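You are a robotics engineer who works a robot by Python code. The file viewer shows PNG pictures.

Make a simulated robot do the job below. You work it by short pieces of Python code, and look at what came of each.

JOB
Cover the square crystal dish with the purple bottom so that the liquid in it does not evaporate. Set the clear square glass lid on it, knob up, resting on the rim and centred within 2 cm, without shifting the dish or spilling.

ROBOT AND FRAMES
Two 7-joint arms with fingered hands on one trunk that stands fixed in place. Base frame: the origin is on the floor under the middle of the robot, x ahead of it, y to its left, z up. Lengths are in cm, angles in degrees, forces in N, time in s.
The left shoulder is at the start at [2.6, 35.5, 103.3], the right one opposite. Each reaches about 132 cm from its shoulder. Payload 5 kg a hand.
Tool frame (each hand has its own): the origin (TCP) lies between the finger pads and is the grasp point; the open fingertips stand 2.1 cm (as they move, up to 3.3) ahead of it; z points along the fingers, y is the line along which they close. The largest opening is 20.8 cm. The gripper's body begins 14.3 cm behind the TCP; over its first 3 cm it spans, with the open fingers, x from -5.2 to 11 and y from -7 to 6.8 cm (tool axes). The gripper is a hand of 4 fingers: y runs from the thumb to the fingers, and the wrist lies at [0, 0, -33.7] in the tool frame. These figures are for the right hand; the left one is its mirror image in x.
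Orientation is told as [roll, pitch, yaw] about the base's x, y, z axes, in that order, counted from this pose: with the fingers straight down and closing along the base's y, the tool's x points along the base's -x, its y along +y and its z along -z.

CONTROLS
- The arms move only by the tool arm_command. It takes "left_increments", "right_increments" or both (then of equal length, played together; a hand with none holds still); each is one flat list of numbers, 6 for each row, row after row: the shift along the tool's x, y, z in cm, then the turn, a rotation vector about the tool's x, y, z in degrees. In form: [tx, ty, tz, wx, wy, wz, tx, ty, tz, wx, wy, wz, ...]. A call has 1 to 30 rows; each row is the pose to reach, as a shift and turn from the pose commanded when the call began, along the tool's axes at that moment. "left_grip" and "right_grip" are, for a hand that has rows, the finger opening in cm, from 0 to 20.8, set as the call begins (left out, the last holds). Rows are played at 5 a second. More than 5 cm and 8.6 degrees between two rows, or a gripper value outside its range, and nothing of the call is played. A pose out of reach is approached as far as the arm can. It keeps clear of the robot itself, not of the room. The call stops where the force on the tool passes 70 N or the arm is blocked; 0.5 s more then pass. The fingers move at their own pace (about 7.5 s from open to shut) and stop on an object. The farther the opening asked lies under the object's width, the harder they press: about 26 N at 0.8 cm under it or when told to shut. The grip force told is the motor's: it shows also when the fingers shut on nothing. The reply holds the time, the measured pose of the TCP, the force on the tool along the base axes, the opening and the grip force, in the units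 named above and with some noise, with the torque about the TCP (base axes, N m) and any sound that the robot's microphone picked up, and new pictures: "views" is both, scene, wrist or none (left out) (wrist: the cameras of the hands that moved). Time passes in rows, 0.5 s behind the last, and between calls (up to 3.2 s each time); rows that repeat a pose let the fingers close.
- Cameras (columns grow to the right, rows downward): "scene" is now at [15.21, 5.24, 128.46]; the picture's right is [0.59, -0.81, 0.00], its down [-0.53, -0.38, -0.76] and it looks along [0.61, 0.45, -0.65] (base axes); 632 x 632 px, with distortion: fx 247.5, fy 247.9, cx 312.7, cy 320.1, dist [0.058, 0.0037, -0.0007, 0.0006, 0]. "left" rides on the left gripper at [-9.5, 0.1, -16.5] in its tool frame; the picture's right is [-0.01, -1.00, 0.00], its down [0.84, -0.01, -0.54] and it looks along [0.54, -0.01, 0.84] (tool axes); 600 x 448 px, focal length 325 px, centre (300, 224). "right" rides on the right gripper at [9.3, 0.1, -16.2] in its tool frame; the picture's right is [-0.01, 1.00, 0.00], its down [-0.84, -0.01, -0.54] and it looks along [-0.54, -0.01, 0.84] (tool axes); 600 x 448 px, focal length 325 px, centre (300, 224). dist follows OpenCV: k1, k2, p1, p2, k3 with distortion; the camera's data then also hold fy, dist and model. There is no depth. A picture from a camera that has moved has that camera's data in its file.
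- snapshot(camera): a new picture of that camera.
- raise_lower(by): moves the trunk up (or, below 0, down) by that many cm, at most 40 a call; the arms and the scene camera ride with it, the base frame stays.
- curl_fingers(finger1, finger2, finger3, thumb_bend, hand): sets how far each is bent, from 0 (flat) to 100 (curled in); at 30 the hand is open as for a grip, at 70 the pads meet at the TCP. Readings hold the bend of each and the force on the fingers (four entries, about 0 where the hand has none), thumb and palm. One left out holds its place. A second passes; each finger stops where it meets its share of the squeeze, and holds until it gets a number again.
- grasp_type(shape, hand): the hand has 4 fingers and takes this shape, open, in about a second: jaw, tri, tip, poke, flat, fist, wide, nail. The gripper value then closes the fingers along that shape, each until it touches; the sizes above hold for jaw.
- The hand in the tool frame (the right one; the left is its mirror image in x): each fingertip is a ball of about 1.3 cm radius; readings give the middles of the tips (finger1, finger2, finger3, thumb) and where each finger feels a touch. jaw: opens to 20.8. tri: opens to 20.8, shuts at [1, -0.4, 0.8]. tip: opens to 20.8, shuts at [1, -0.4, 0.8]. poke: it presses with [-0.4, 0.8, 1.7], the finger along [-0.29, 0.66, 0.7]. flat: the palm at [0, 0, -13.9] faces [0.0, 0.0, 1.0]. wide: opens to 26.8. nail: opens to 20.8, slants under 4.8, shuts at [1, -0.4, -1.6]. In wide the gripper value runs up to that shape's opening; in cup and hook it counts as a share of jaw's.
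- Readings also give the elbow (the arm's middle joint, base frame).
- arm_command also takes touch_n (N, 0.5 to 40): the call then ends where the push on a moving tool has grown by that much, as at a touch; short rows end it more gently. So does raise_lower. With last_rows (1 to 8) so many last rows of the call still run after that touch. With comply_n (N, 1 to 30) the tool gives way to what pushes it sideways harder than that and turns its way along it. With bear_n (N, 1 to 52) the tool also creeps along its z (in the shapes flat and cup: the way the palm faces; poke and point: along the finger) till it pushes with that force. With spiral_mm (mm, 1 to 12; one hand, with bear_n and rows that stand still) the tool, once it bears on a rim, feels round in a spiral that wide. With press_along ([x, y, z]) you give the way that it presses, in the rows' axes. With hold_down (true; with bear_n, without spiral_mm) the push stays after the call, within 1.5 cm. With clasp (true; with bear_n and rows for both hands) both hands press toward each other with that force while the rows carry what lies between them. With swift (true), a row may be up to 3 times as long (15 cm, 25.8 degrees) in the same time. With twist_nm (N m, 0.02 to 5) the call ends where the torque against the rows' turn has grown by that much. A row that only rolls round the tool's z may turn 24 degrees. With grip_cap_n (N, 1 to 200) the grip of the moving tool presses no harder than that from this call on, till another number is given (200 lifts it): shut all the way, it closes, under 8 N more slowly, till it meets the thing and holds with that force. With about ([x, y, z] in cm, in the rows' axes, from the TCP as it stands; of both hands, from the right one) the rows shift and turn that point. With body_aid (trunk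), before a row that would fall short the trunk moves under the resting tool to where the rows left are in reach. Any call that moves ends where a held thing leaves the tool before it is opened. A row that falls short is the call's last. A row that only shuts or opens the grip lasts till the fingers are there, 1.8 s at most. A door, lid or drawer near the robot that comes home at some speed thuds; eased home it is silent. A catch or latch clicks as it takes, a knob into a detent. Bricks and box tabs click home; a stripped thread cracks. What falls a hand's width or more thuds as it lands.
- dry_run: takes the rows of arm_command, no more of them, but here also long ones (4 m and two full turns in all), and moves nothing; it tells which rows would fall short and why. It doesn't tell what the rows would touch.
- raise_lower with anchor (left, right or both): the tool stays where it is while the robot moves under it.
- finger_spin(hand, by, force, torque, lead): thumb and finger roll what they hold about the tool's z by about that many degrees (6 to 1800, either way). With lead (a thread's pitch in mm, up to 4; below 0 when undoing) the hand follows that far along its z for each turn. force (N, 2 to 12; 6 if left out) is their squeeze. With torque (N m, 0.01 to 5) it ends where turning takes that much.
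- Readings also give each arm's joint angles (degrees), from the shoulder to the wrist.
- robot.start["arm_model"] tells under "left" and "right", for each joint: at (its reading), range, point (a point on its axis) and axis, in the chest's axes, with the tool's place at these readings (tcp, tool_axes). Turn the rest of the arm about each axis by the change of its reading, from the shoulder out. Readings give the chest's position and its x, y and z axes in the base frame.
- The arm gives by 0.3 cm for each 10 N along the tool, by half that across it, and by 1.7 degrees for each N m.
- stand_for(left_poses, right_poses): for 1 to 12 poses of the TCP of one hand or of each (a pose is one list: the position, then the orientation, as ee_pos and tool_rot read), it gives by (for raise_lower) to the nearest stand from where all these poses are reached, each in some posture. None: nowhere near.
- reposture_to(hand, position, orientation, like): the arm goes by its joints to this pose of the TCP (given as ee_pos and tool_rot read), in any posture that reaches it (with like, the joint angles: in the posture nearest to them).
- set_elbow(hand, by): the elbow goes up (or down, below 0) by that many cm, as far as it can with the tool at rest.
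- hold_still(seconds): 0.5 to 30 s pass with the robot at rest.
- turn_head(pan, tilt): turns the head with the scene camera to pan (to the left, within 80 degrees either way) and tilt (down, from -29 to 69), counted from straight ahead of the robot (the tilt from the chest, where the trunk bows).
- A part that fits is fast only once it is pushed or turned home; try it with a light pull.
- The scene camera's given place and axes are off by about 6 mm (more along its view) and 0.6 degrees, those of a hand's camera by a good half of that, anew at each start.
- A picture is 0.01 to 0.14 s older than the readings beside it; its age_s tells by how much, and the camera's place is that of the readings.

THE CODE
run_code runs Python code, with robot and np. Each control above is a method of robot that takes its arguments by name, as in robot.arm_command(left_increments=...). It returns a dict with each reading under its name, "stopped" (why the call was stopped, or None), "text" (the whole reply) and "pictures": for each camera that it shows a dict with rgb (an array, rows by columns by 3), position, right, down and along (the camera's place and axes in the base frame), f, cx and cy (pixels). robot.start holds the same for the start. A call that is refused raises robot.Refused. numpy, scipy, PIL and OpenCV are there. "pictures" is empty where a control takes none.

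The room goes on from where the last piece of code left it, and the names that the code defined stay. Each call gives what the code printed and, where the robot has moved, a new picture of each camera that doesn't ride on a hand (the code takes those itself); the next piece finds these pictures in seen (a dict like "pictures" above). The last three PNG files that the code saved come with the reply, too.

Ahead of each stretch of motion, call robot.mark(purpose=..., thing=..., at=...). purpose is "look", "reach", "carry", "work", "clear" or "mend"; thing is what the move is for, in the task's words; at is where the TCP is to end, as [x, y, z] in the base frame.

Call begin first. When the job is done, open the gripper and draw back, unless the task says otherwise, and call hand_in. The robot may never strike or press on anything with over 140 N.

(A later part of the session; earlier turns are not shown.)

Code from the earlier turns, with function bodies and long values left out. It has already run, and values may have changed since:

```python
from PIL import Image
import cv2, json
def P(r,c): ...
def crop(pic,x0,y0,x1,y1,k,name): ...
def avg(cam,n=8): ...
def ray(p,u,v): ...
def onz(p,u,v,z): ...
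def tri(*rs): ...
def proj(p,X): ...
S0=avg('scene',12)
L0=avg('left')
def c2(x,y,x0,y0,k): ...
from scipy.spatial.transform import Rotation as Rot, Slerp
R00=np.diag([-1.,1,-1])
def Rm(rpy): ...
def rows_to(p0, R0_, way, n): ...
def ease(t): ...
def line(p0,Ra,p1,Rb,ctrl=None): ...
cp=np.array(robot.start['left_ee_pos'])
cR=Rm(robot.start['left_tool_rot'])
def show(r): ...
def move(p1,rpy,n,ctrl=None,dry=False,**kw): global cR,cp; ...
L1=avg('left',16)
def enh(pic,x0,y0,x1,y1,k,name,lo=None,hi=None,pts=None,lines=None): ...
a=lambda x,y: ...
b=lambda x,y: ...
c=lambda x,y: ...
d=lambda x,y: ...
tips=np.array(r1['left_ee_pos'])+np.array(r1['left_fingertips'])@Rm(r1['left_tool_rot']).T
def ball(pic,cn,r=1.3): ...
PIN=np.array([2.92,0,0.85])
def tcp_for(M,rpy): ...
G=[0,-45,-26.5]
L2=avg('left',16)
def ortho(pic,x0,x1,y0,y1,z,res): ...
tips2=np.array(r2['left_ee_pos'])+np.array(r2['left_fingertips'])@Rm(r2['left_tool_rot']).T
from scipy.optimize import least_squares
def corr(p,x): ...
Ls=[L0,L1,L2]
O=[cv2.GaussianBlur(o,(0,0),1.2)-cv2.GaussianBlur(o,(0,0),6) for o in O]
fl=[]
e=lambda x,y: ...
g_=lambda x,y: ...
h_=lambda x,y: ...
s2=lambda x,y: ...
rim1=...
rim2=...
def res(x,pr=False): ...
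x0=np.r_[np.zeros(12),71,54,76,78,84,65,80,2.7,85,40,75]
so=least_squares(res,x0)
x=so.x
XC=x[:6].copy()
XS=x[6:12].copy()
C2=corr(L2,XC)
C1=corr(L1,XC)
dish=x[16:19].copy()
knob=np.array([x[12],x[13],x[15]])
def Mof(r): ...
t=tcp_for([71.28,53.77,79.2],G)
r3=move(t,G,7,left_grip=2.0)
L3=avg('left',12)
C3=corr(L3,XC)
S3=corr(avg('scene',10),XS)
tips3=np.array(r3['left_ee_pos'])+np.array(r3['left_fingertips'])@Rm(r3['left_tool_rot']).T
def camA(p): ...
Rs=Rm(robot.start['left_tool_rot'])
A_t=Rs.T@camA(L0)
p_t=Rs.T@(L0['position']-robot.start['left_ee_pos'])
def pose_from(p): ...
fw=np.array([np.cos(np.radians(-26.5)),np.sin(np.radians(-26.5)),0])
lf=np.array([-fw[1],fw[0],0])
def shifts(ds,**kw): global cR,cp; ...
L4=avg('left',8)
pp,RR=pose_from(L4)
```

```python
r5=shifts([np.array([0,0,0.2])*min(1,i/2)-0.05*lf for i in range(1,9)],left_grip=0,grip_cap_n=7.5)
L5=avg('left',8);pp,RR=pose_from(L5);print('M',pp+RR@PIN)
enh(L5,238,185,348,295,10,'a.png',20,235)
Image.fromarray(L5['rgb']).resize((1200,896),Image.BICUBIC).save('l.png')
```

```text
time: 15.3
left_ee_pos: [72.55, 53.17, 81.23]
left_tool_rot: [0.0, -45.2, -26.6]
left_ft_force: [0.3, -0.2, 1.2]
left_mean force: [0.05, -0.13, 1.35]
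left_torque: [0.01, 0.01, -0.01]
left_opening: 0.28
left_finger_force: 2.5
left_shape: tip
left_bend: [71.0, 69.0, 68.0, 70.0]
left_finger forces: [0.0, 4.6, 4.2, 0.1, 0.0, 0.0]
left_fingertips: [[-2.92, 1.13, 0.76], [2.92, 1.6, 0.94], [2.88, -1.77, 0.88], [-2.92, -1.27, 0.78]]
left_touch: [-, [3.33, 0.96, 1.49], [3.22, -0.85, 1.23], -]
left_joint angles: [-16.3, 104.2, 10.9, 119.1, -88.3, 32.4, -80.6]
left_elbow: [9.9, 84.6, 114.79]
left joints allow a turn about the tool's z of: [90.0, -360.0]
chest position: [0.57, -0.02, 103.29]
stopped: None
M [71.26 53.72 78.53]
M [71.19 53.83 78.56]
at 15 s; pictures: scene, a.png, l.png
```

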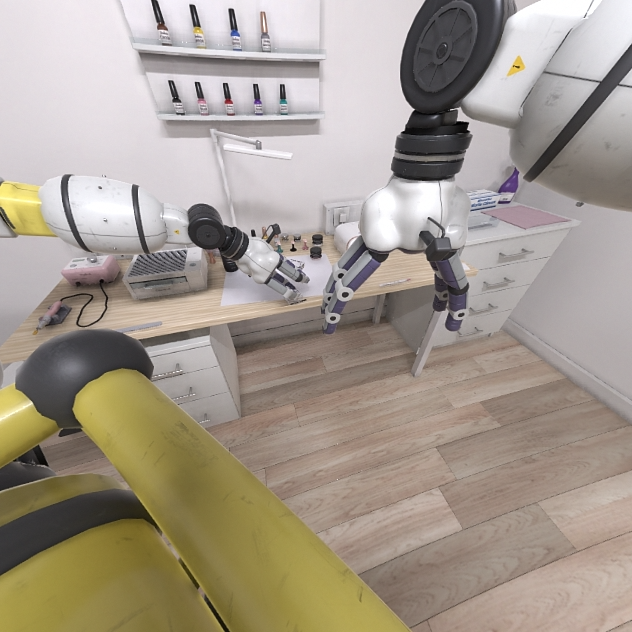

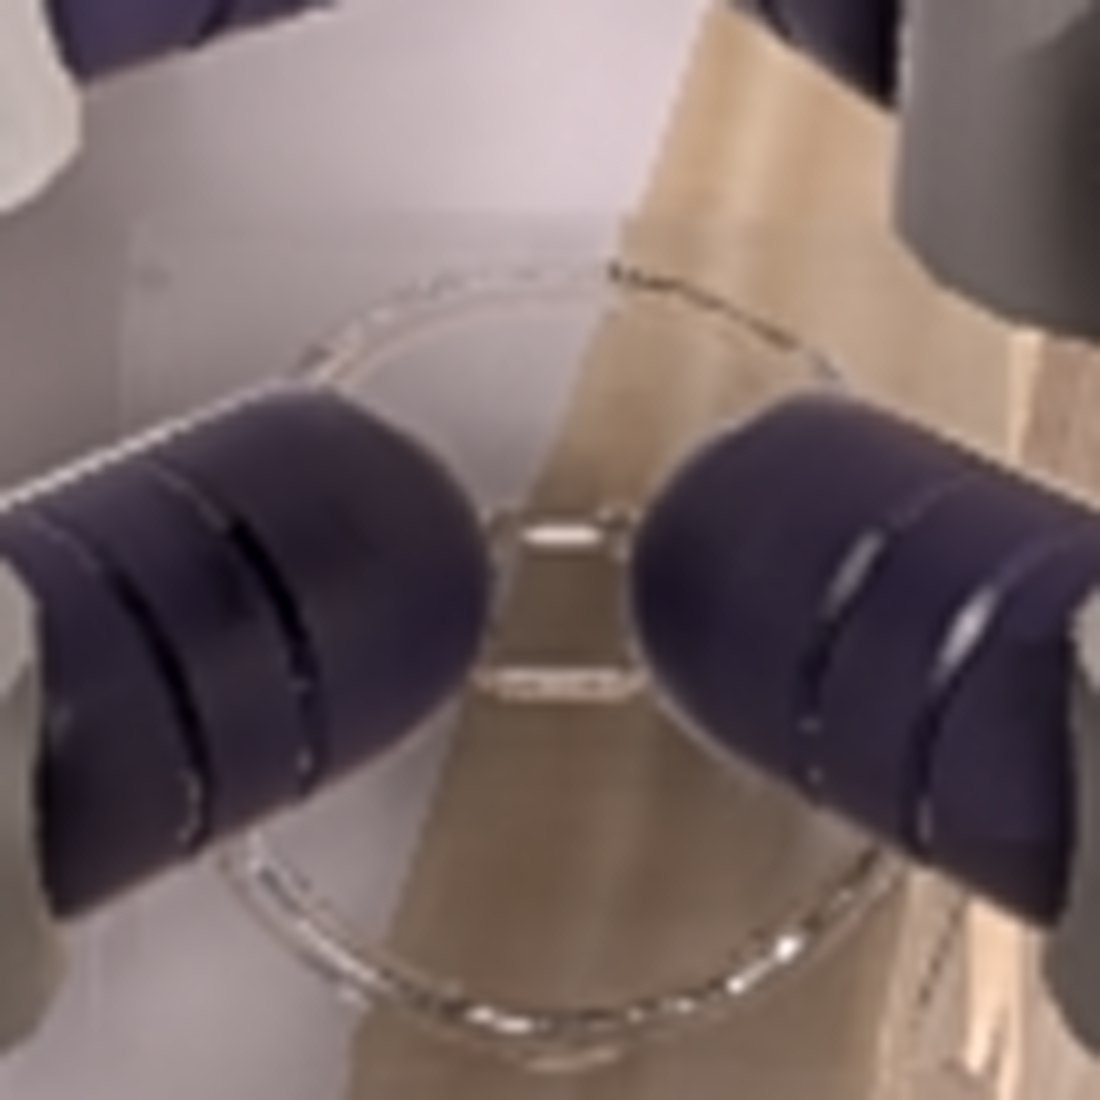

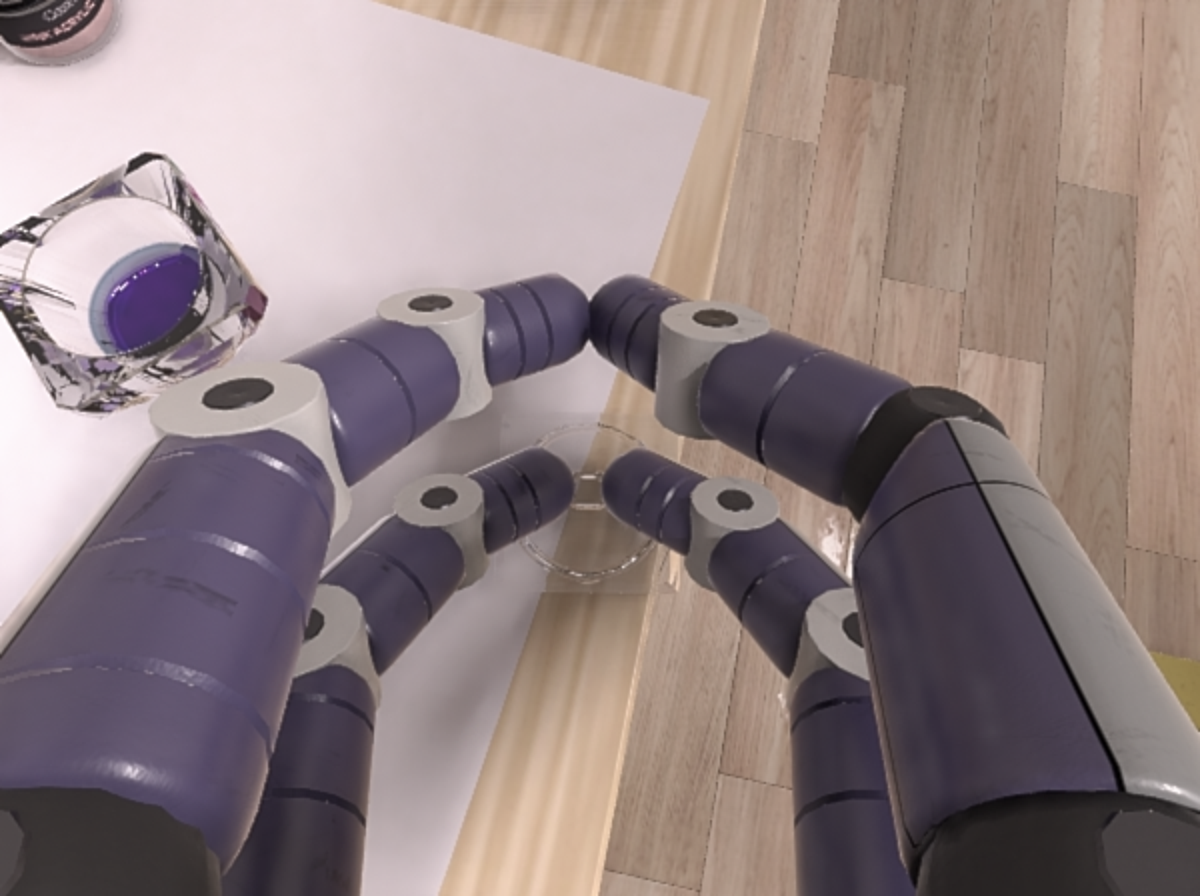

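```python
GP=[0,-45,10.5]
robot.mark(purpose="carry",thing="clear square glass lid",at=[float(v) for v in tcp_for([84.5,64.9,83.0],GP)])
r6=shifts([np.array([0,0,z])+lf*y for z,y in ((.1,0),(.3,0),(.55,.05),(.8,.15),(1.0,.3))])
L6=avg('left',8);pp,RR=pose_from(L6);print('M',pp+RR@PIN)
enh(L6,238,190,348,305,10,'a.png',20,235)
S6=corr(avg('scene',10),XS);enh(S6,272,272,317,312,24,'b.png',0,255)
```

```text
time: 16.6
left_ee_pos: [72.64, 53.43, 82.16]
left_tool_rot: [0.0, -45.2, -26.6]
left_ft_force: [1.1, 0.1, -0.1]
left_torque: [0.01, 0.06, -0.04]
left_opening: 0.28
left_finger_force: 2.8
left_shape: tip
left_bend: [71.0, 69.0, 68.0, 70.0]
left_finger forces: [0.1, 3.4, 3.5, 0.0, 0.0, 0.0]
left_fingertips: [[-2.92, 1.13, 0.76], [2.92, 1.6, 0.94], [2.88, -1.77, 0.88], [-2.92, -1.27, 0.78]]
left_touch: [-, [3.12, 0.57, 1.09], [3.07, -0.72, 1.12], -]
left_joint angles: [-15.4, 104.1, 11.2, 118.6, -86.6, 33.5, -82.0]
left_elbow: [9.58, 84.87, 115.12]
left joints allow a turn about the tool's z of: [90.0, -360.0]
chest position: [0.58, -0.01, 103.29]
stopped: None
M [71.35 53.98 79.46]
M [71.37 54.15 79.62]
at 17 s; pictures: scene, a.png, b.png
```

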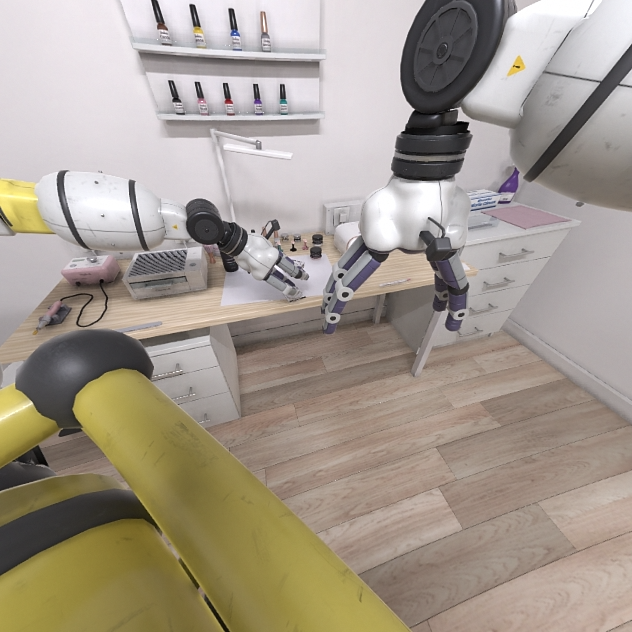

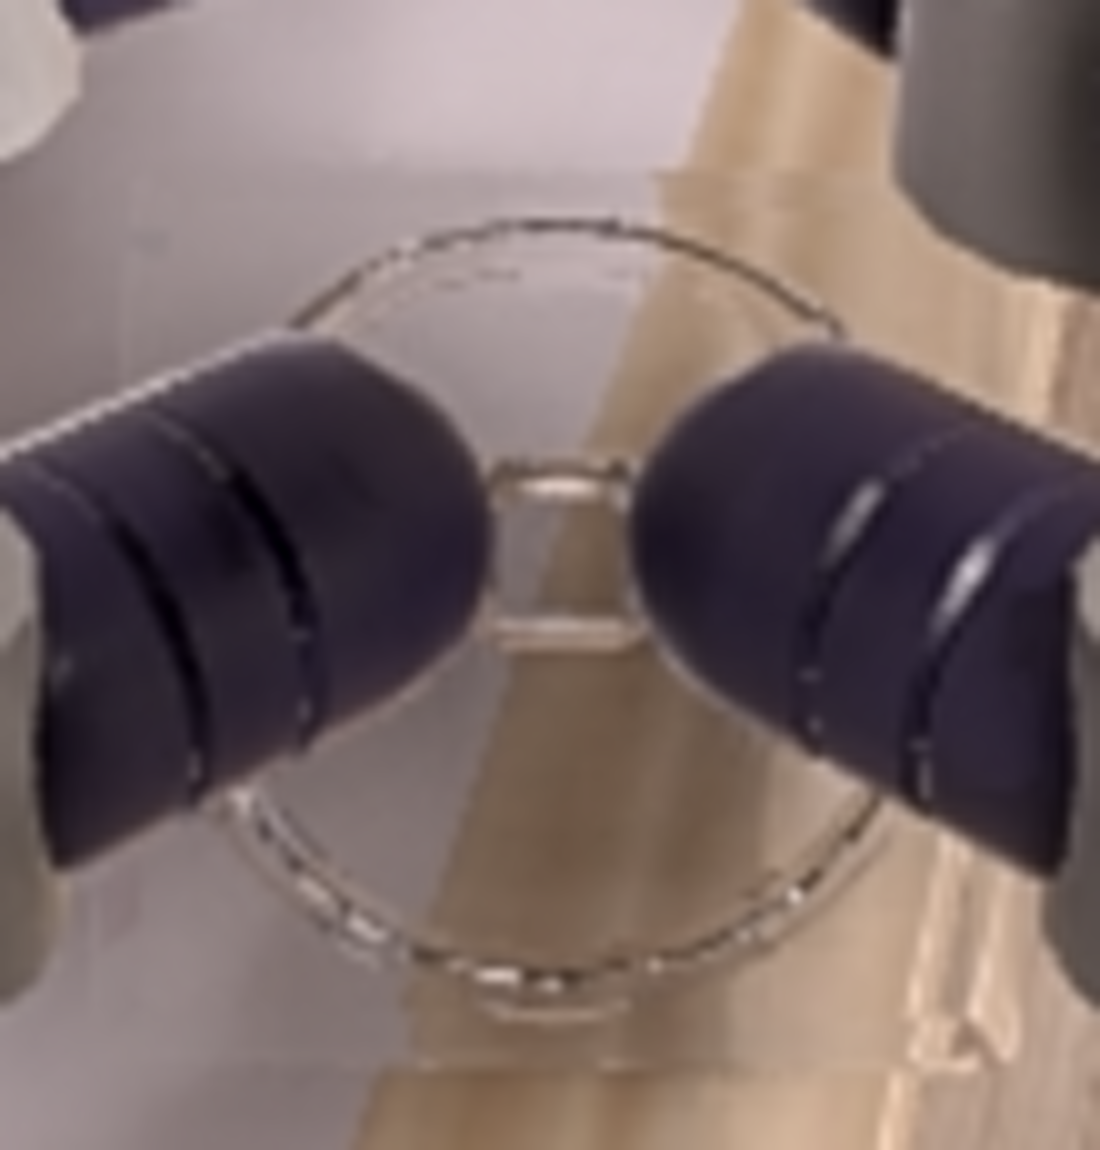

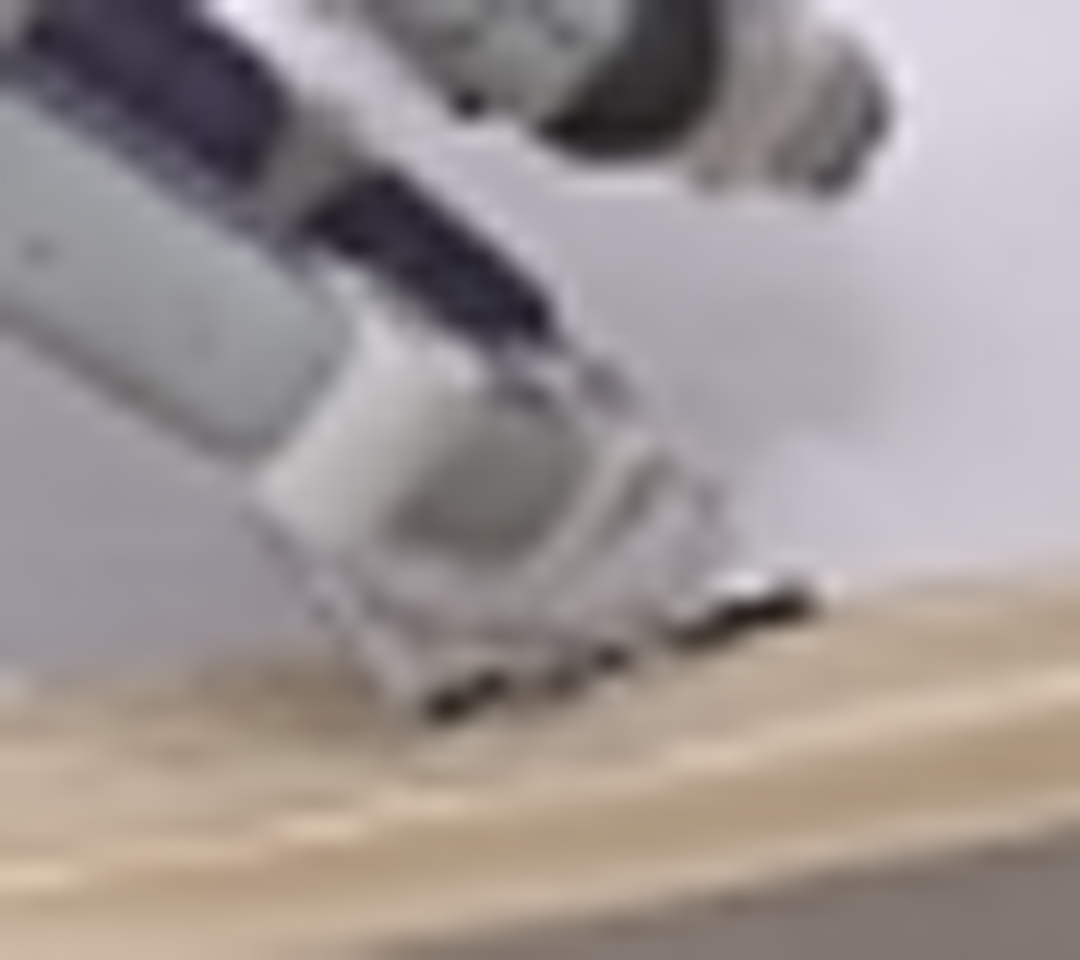

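```python
C5=corr(L5,XC)
def circ(cn,r): return [np.array(cn)+r*np.array([np.cos(t),np.sin(t),0]) for t in np.linspace(0,6.283,60)]
def sq(cn,h,ang): return [np.array(cn)+h*2**.5*np.array([np.cos(t),np.sin(t),0]) for t in np.radians(ang+45+90*np.arange(4))]
enh(C5,0,65,150,215,7,'c.png',0,255,lines=[circ(dish,2.91),sq(dish-[0,0,.2],3.6,10.3)])
t=tcp_for([84.5,64.9,85.0],GP)
ctrl=[cp+[0.8,1.6,6.0],t+[-4,-3.5,1.5]]
f=line(cp,cR,t,Rm(GP),ctrl)
for i in range(0,23,2):
    p,R=f(i/22);M=p+R@PIN;print(i,M,round(np.linalg.norm((M-dish)[:2]),1),'clear',round(M[2]-3.55-dish[2],1))
dr=robot.dry_run(left_increments=rows_to(cp,cR,f,22))['text'];print(dr)
if dr.startswith('every row'):
    r7=move(t,GP,22,ctrl=ctrl);print(Mof(r7))
    L7=avg('left',12);C7=corr(L7,XC);S7=corr(avg('scene',10),XS)
    enh(C7,223,180,363,320,8,'a.png',20,255)
    enh(S7,268,236,318,286,20,'b.png',0,255)
```

```text
0 [71.41 54.05 79.55] 17.1 clear -3.5
2 [71.6  54.32 80.53] 16.8 clear -2.5
4 [72.07 54.83 81.71] 16.1 clear -1.3
6 [72.92 55.63 82.9 ] 14.9 clear -0.1
8 [74.18 56.72 83.96] 13.2 clear 0.9
10 [75.79 58.05 84.78] 11.2 clear 1.8
12 [77.61 59.51 85.33] 8.8 clear 2.3
14 [79.47 60.98 85.59] 6.5 clear 2.6
16 [81.2  62.33 85.61] 4.3 clear 2.6
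18 [82.66 63.46 85.47] 2.4 clear 2.4
20 [83.76 64.32 85.23] 1.0 clear 2.2
22 [84.5 64.9 85. ] 0.1 clear 2.0
every row is in reach
left fingertips at the last pose, as now bent (base frame): [[88.2, 66.6, 89.1], [84.2, 66.4, 84.9], [84.8, 63.0, 84.9], [88.7, 64.4, 89.1]]
time: 21.3
left_ee_pos: [85.85, 65.0, 87.75]
left_tool_rot: [0.0, -44.9, 10.2]
left_ft_force: [0.2, -0.2, -0.4]
left_torque: [0.04, 0.01, 0.02]
left_opening: 0.27
left_finger_force: 3.2
left_shape: tip
left_bend: [71.0, 69.0, 68.0, 70.0]
left_finger forces: [0.1, 3.4, 3.5, 0.0, 0.0, 0.0]
left_fingertips: [[-2.92, 1.13, 0.76], [2.92, 1.6, 0.94], [2.88, -1.77, 0.88], [-2.92, -1.27, 0.78]]
left_touch: [-, [3.06, 0.6, 1.14], [3.09, -0.85, 1.05], -]
left_joint angles: [-29.6, 124.7, 19.6, 105.0, -106.4, 37.3, -27.4]
left_elbow: [21.05, 76.79, 127.24]
left joints allow a turn about the tool's z of: [160.0, -210.0]
chest position: [0.58, -0.02, 103.29]
stopped: None
[84.48 64.67 85.06]
at 21 s; pictures: scene, c.png, a.png, b.png
```

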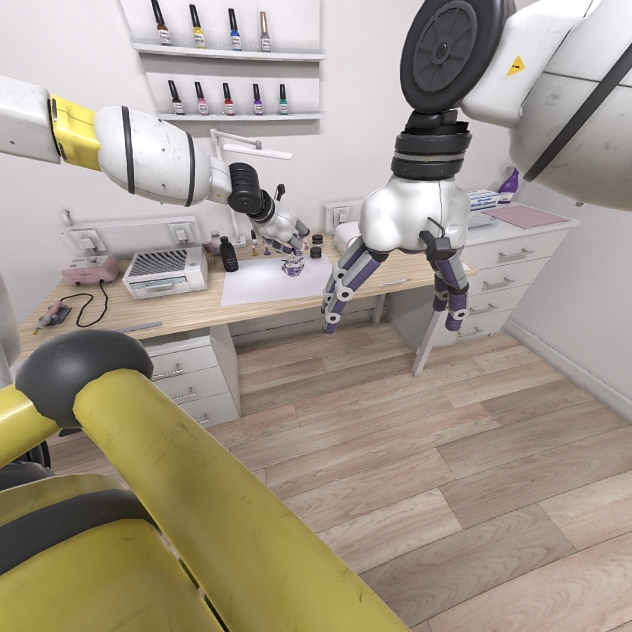

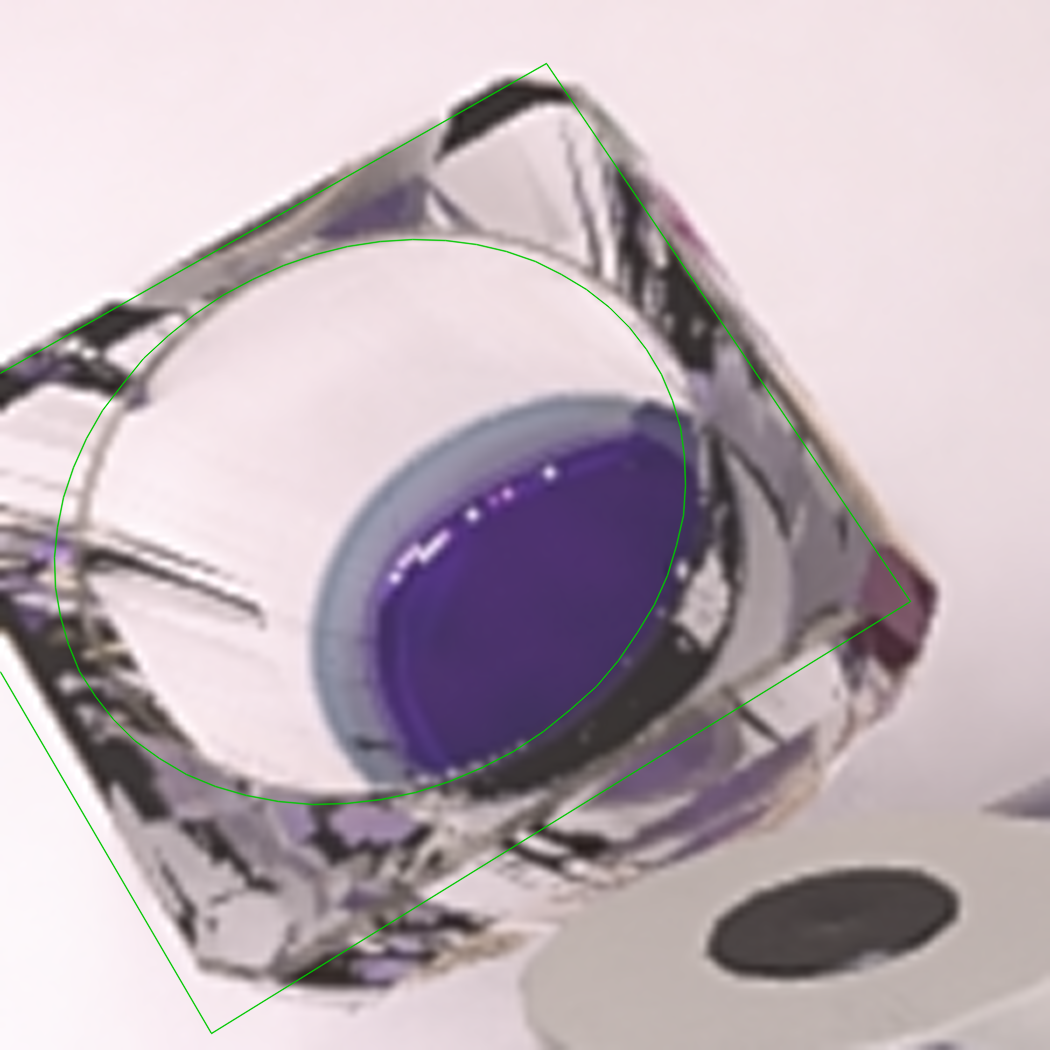

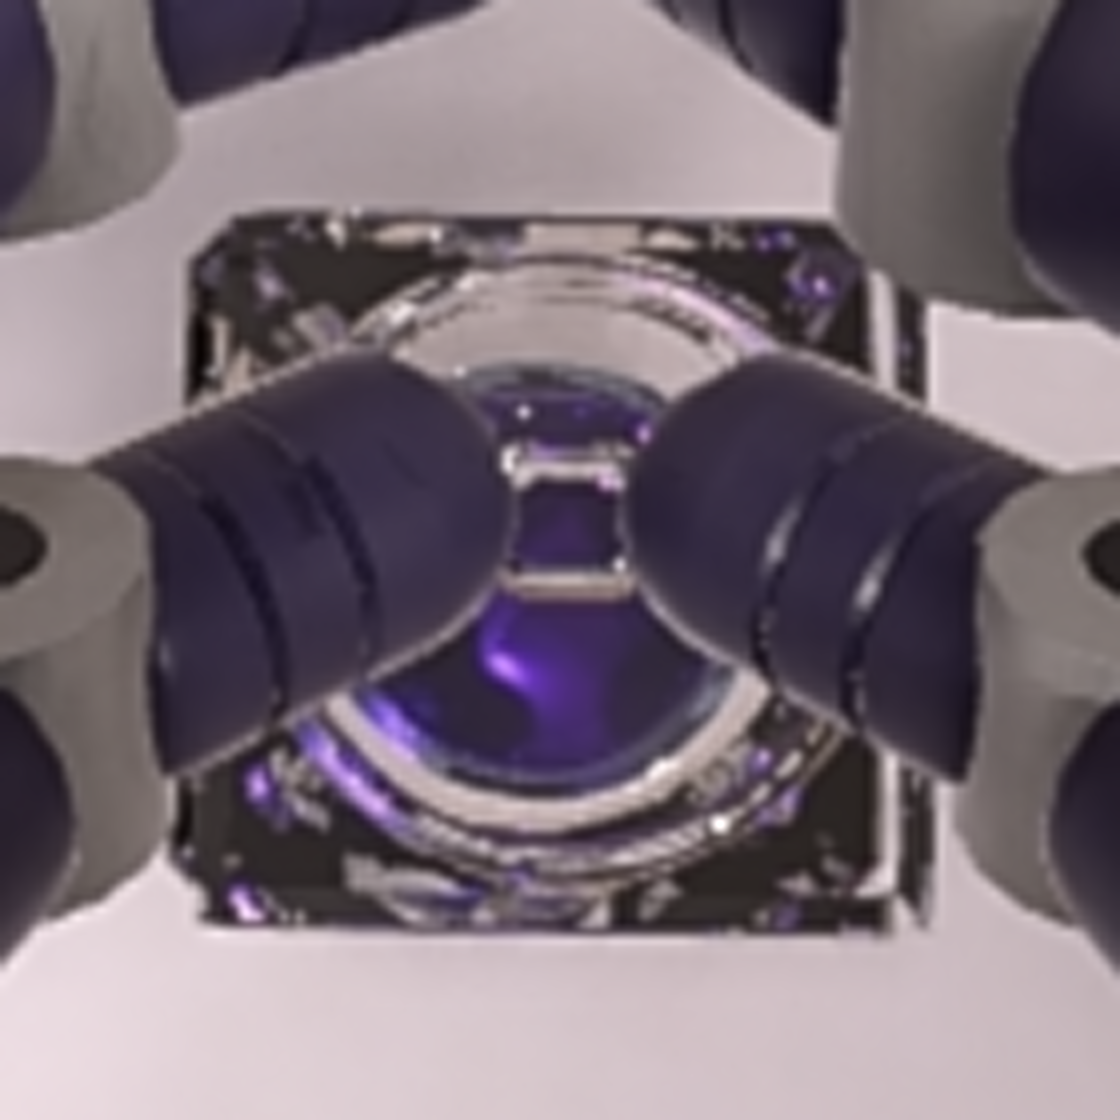

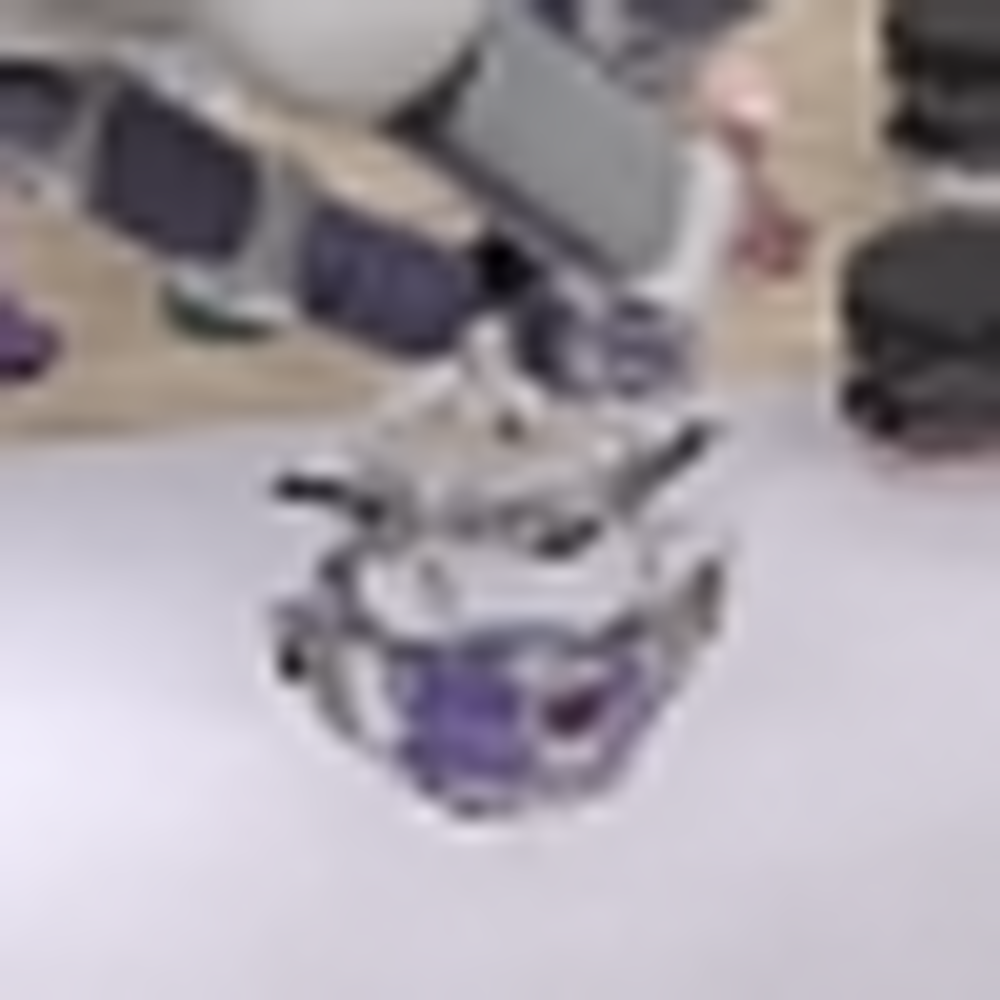

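```python
k_=lambda x,y:c2(x,y,223,180,8)
dc=[onz(C7,*k_(*q),79.2) for q in ((190,212),(926,220),(937,938),(167,929))]
print(np.round(dc,2),[ (float(round(np.linalg.norm(dc[i]-dc[i-1]),2)),float(round(np.degrees(np.arctan2(*(dc[i]-dc[i-1])[[1,0]]))%90,1))) for i in range(4)])
dcen=np.mean(dc,0);kn=onz(C7,*k_(568,525),84.5);ci=onz(C7,*k_(570,565),82.2);print(dcen,kn,ci,'liquid',onz(C7,*k_(550,572),76.5))
print(cp,r7['left_ee_pos'])
```

```text
[[88.12 69.37 79.2 ]
 [89.47 61.69 79.2 ]
 [82.13 60.42 79.2 ]
 [80.83 68.01 79.2 ]] [(7.41, 10.6), (7.81, 10.0), (7.45, 9.8), (7.7, 9.7)]
[85.14 64.87 79.2 ] [84.78 64.67 84.5 ] [84.76 64.65 82.2 ] liquid [85.39 65.   76.5 ]
[85.94 65.17 87.67] [85.85, 65.0, 87.75]
at 21 s; pictures: none, as the robot has not moved
```

```python
zs=[.2,.5,.8,1.0,1.15]+[1.15+.09*i for i in range(1,18)]
r8=shifts([np.array([.27,.15,0])*min(1,(i+1)/3)+[0,0,-z] for i,z in enumerate(zs)],touch_n=1.8)
L8=avg('left',12);C8=corr(L8,XC);S8=corr(avg('scene',10),XS)
enh(C8,223,180,363,320,8,'a.png',20,255)
enh(S8,268,236,318,286,20,'b.png',0,255)
```

```text
time: 26.0
left_ee_pos: [86.05, 65.16, 85.49]
left_tool_rot: [-0.1, -45.0, 10.1]
left_ft_force: [0.6, 1.2, 1.8]
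left_torque: [-0.03, -0.03, 0.0]
left_opening: 0.28
left_finger_force: 2.9
left_shape: tip
left_bend: [71.0, 69.0, 68.0, 70.0]
left_finger forces: [0.0, 3.8, 5.1, 0.0, 0.0, 0.0]
left_fingertips: [[-2.92, 1.13, 0.76], [2.92, 1.6, 0.94], [2.88, -1.77, 0.88], [-2.92, -1.27, 0.78]]
left_touch: [-, [3.11, 0.57, 0.97], [3.3, -1.02, 1.52], -]
left_joint angles: [-31.6, 124.3, 19.4, 105.2, -109.6, 36.2, -24.9]
left_elbow: [21.47, 76.9, 126.46]
left joints allow a turn about the tool's z of: [170.0, -210.0]
chest position: [0.57, -0.02, 103.29]
stopped in row 21 (left hand): the force on the tool changed by as much as was asked; the commanded pose now lies on the row's line, as far along as the tool got
stopped: stopped in row 21 (left hand): the force on the tool changed by as much as was asked; the commanded pose now lies on the row's line, as far along as the tool got
M [84.68 64.83 82.8 ]
at 26 s; pictures: scene, a.png, b.png
```

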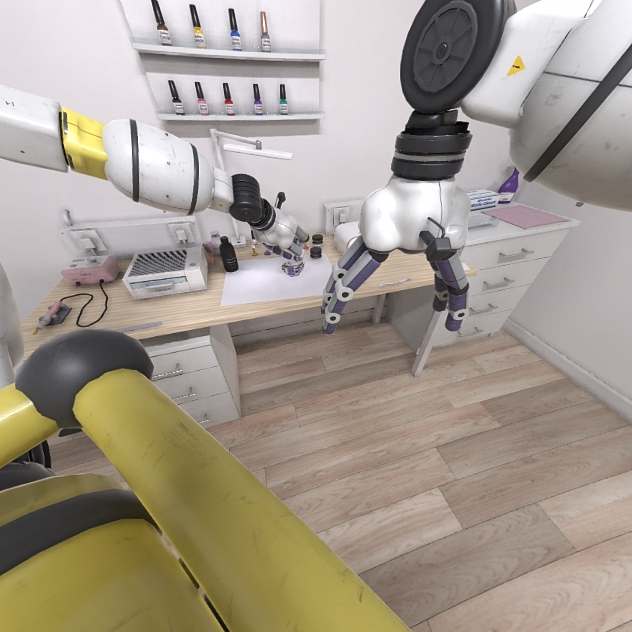

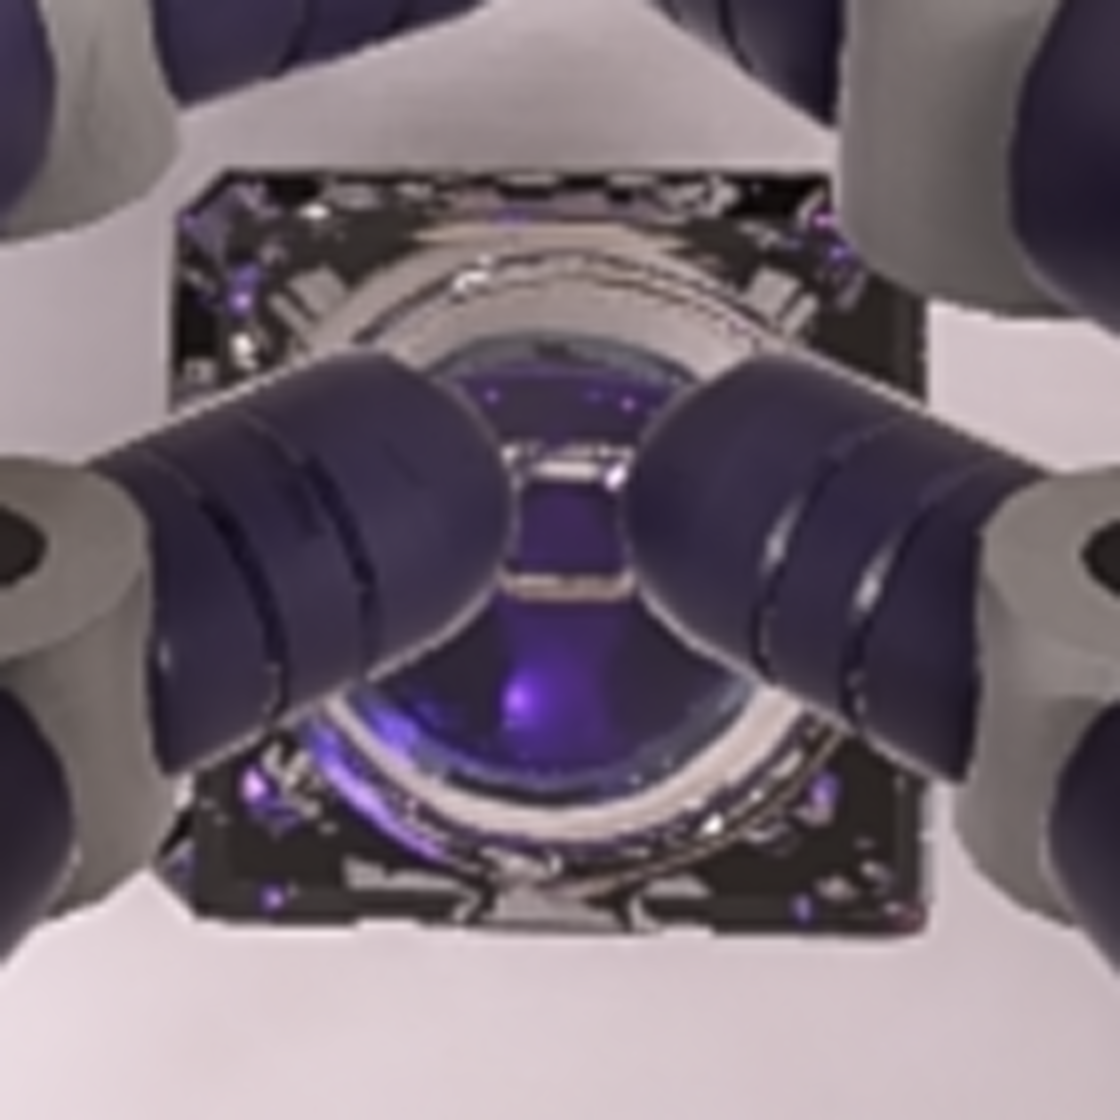

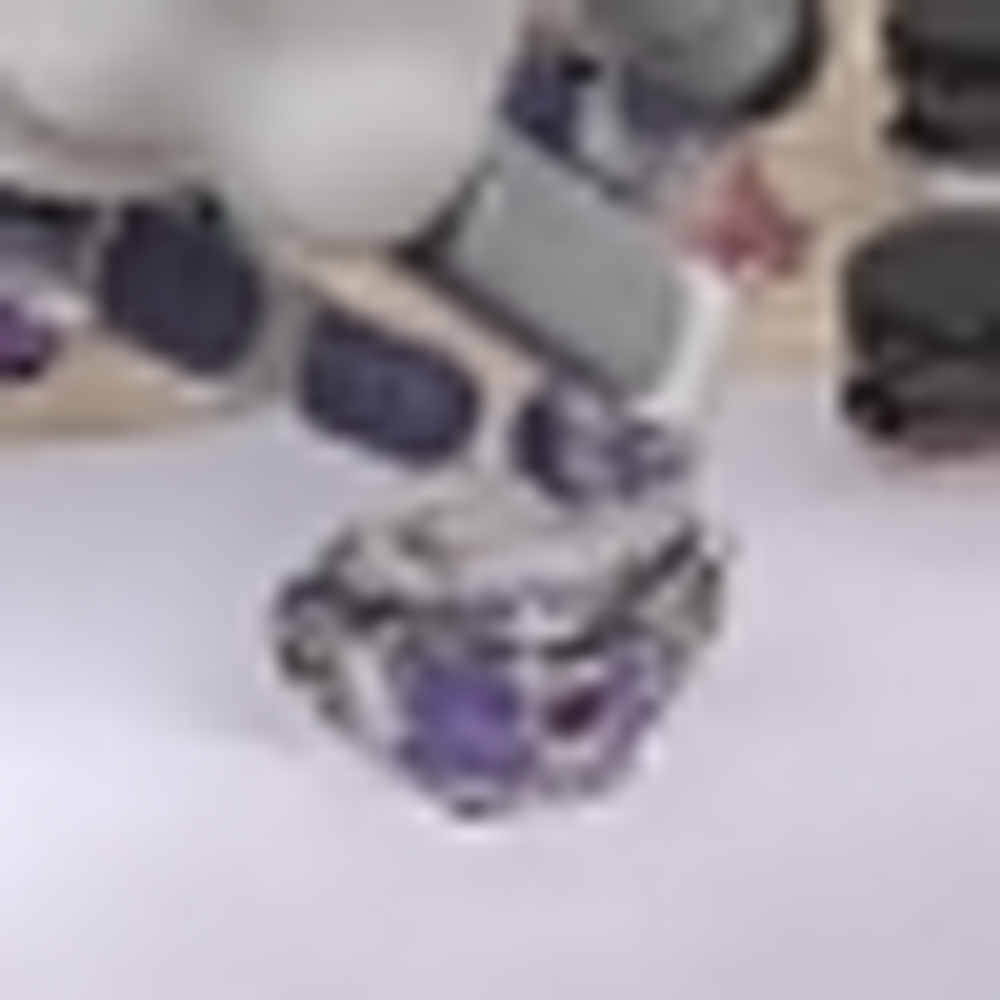

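```python
fw2=np.array([np.cos(np.radians(10.5)),np.sin(np.radians(10.5)),0])
end=-15*fw2+[0,0,10]
robot.mark(purpose="clear",thing="clear square glass lid",at=[float(v) for v in cp+end])
f=line(np.zeros(3),cR,end,cR,ctrl=[np.array([0,0,4.5])])
ds=[np.zeros(3)]*3+[np.array([0,0,.15])]+[f(i/12)[0] for i in range(1,13)]
r9=shifts(ds,left_grip=8.0)
L9=avg('left',12);C9=corr(L9,XC);S9=avg('scene',12)
Image.fromarray(L9['rgb']).resize((1200,896),Image.BICUBIC).save('l.png')
u,v=proj(C9,[84.8,64.9,79.5])[0].astype(int);print(u,v)
enh(C9,u-55,max(0,v-55),u+55,v+55,9,'a.png',0,255)
Image.fromarray(np.hstack([cv2.resize(p['rgb'][246:286,273:313],None,fx=16,fy=16,interpolation=cv2.INTER_CUBIC) for p in (S0,S9)])).save('b.png')
```

```text
time: 30.4
left_ee_pos: [71.58, 62.42, 95.09]
left_tool_rot: [-0.1, -45.2, 10.1]
left_ft_force: [0.3, -0.5, -0.8]
left_torque: [-0.02, 0.02, 0.01]
left_opening: 7.94
left_finger_force: 0.1
left_shape: tip
left_bend: [55.0, 54.0, 55.0, 55.0]
left_finger forces: [0.0, 0.1, 0.0, 0.0, 0.1, 0.1]
left_fingertips: [[-2.83, 5.27, 0.91], [2.92, 5.3, 0.91], [2.96, -5.28, 0.75], [-2.88, -5.25, 0.89]]
left_joint angles: [-1.8, 114.5, 9.0, 123.4, -105.2, 52.4, -29.4]
left_elbow: [7.35, 81.45, 124.81]
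left joints allow a turn about the tool's z of: [150.0, -200.0]
chest position: [0.58, -0.02, 103.29]
stopped: None
M [70.12 62.17 92.42]
292 132
at 30 s; pictures: scene, l.png, a.png, b.png
```

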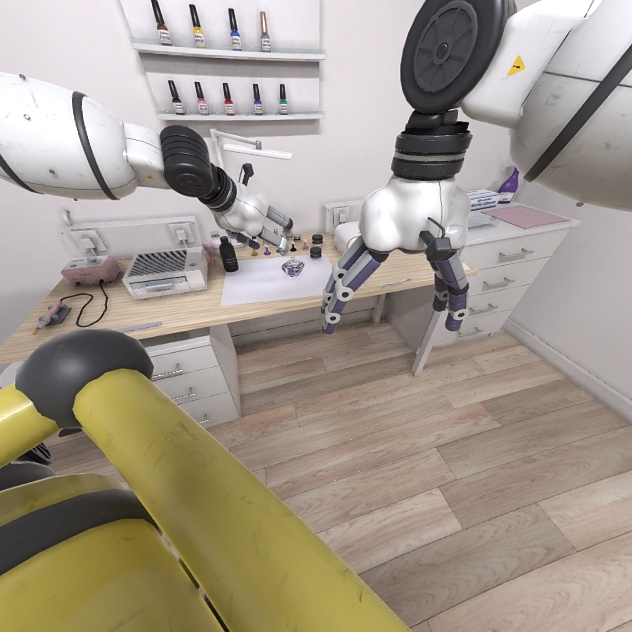

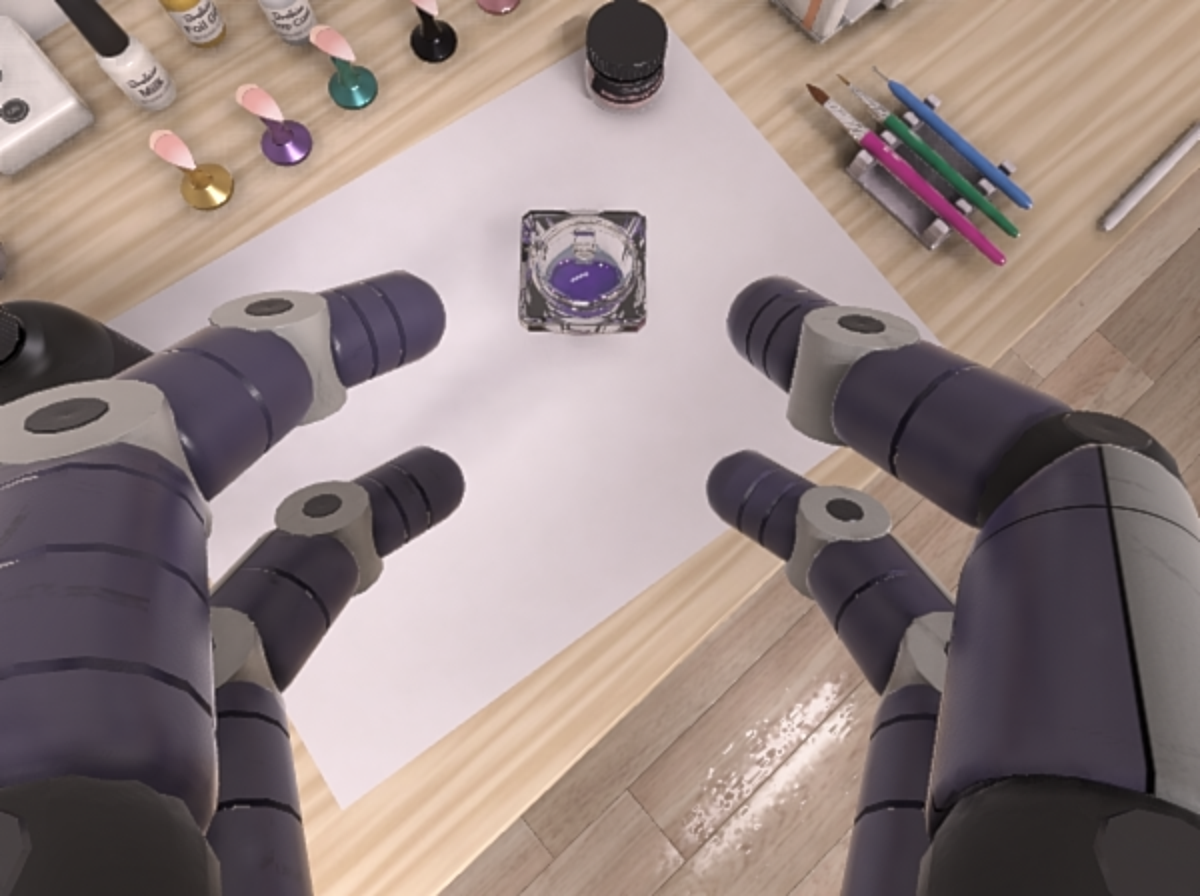

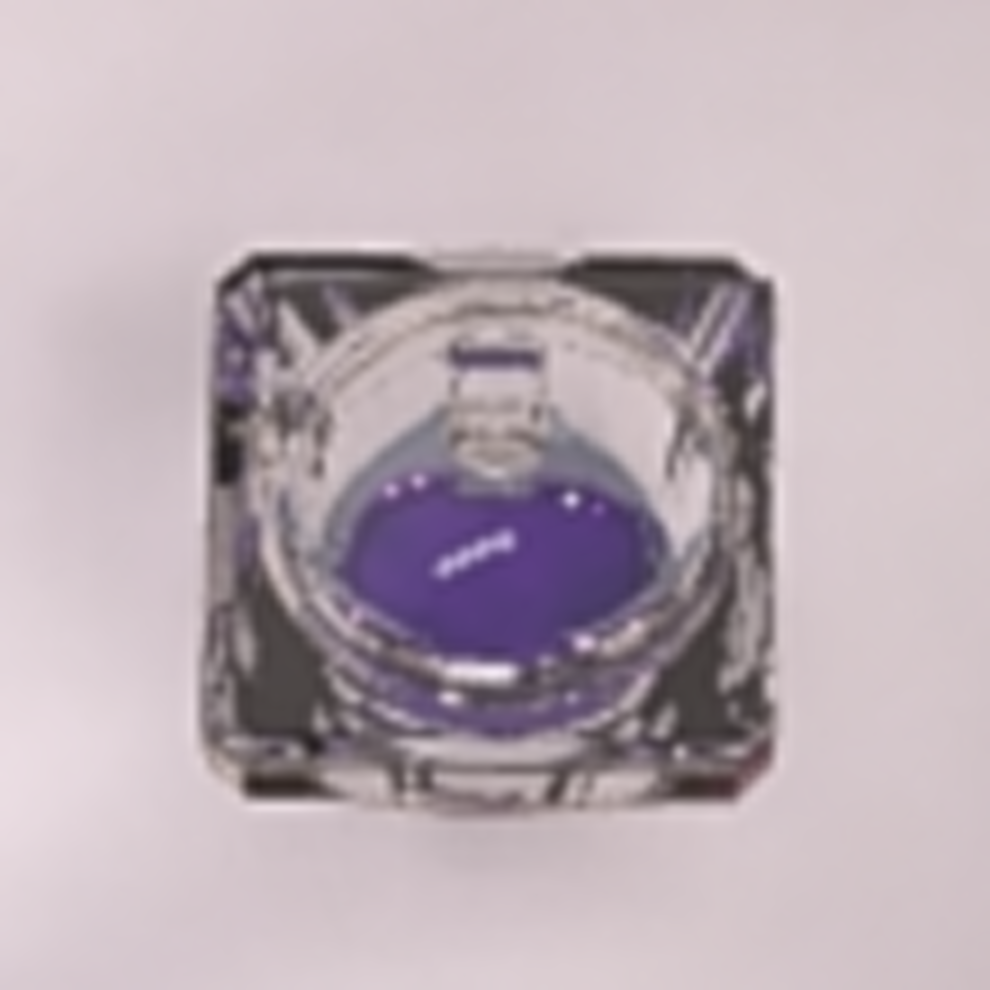

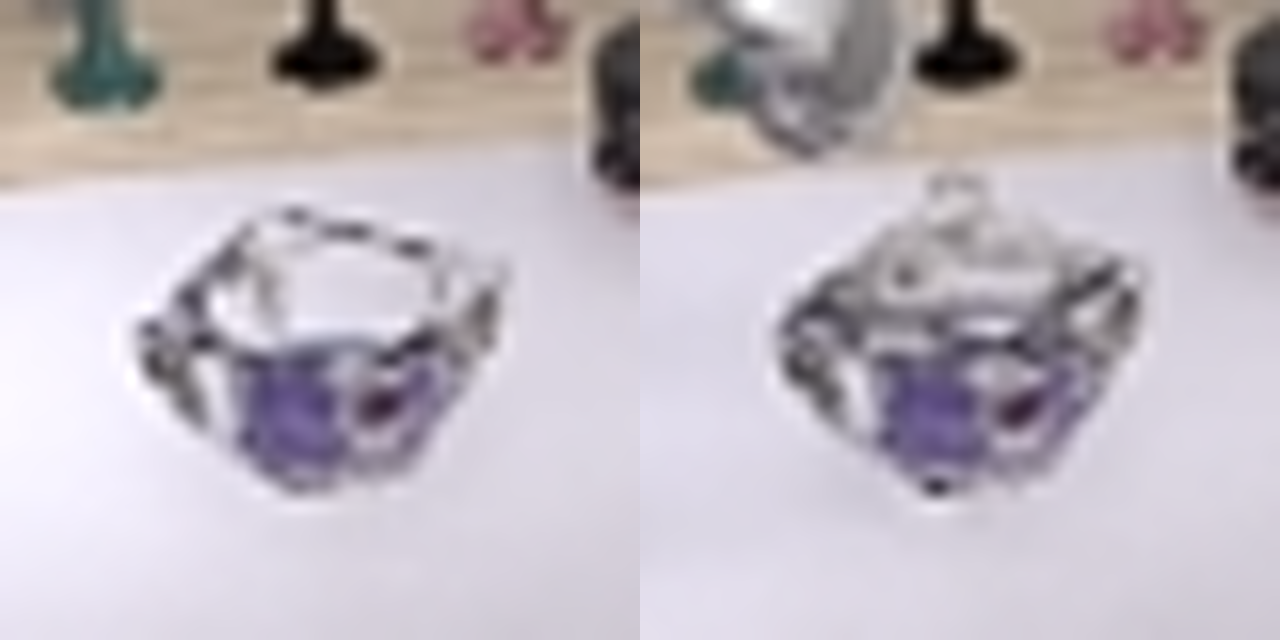

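Request:
hand_in()

```text
Handed in.
```

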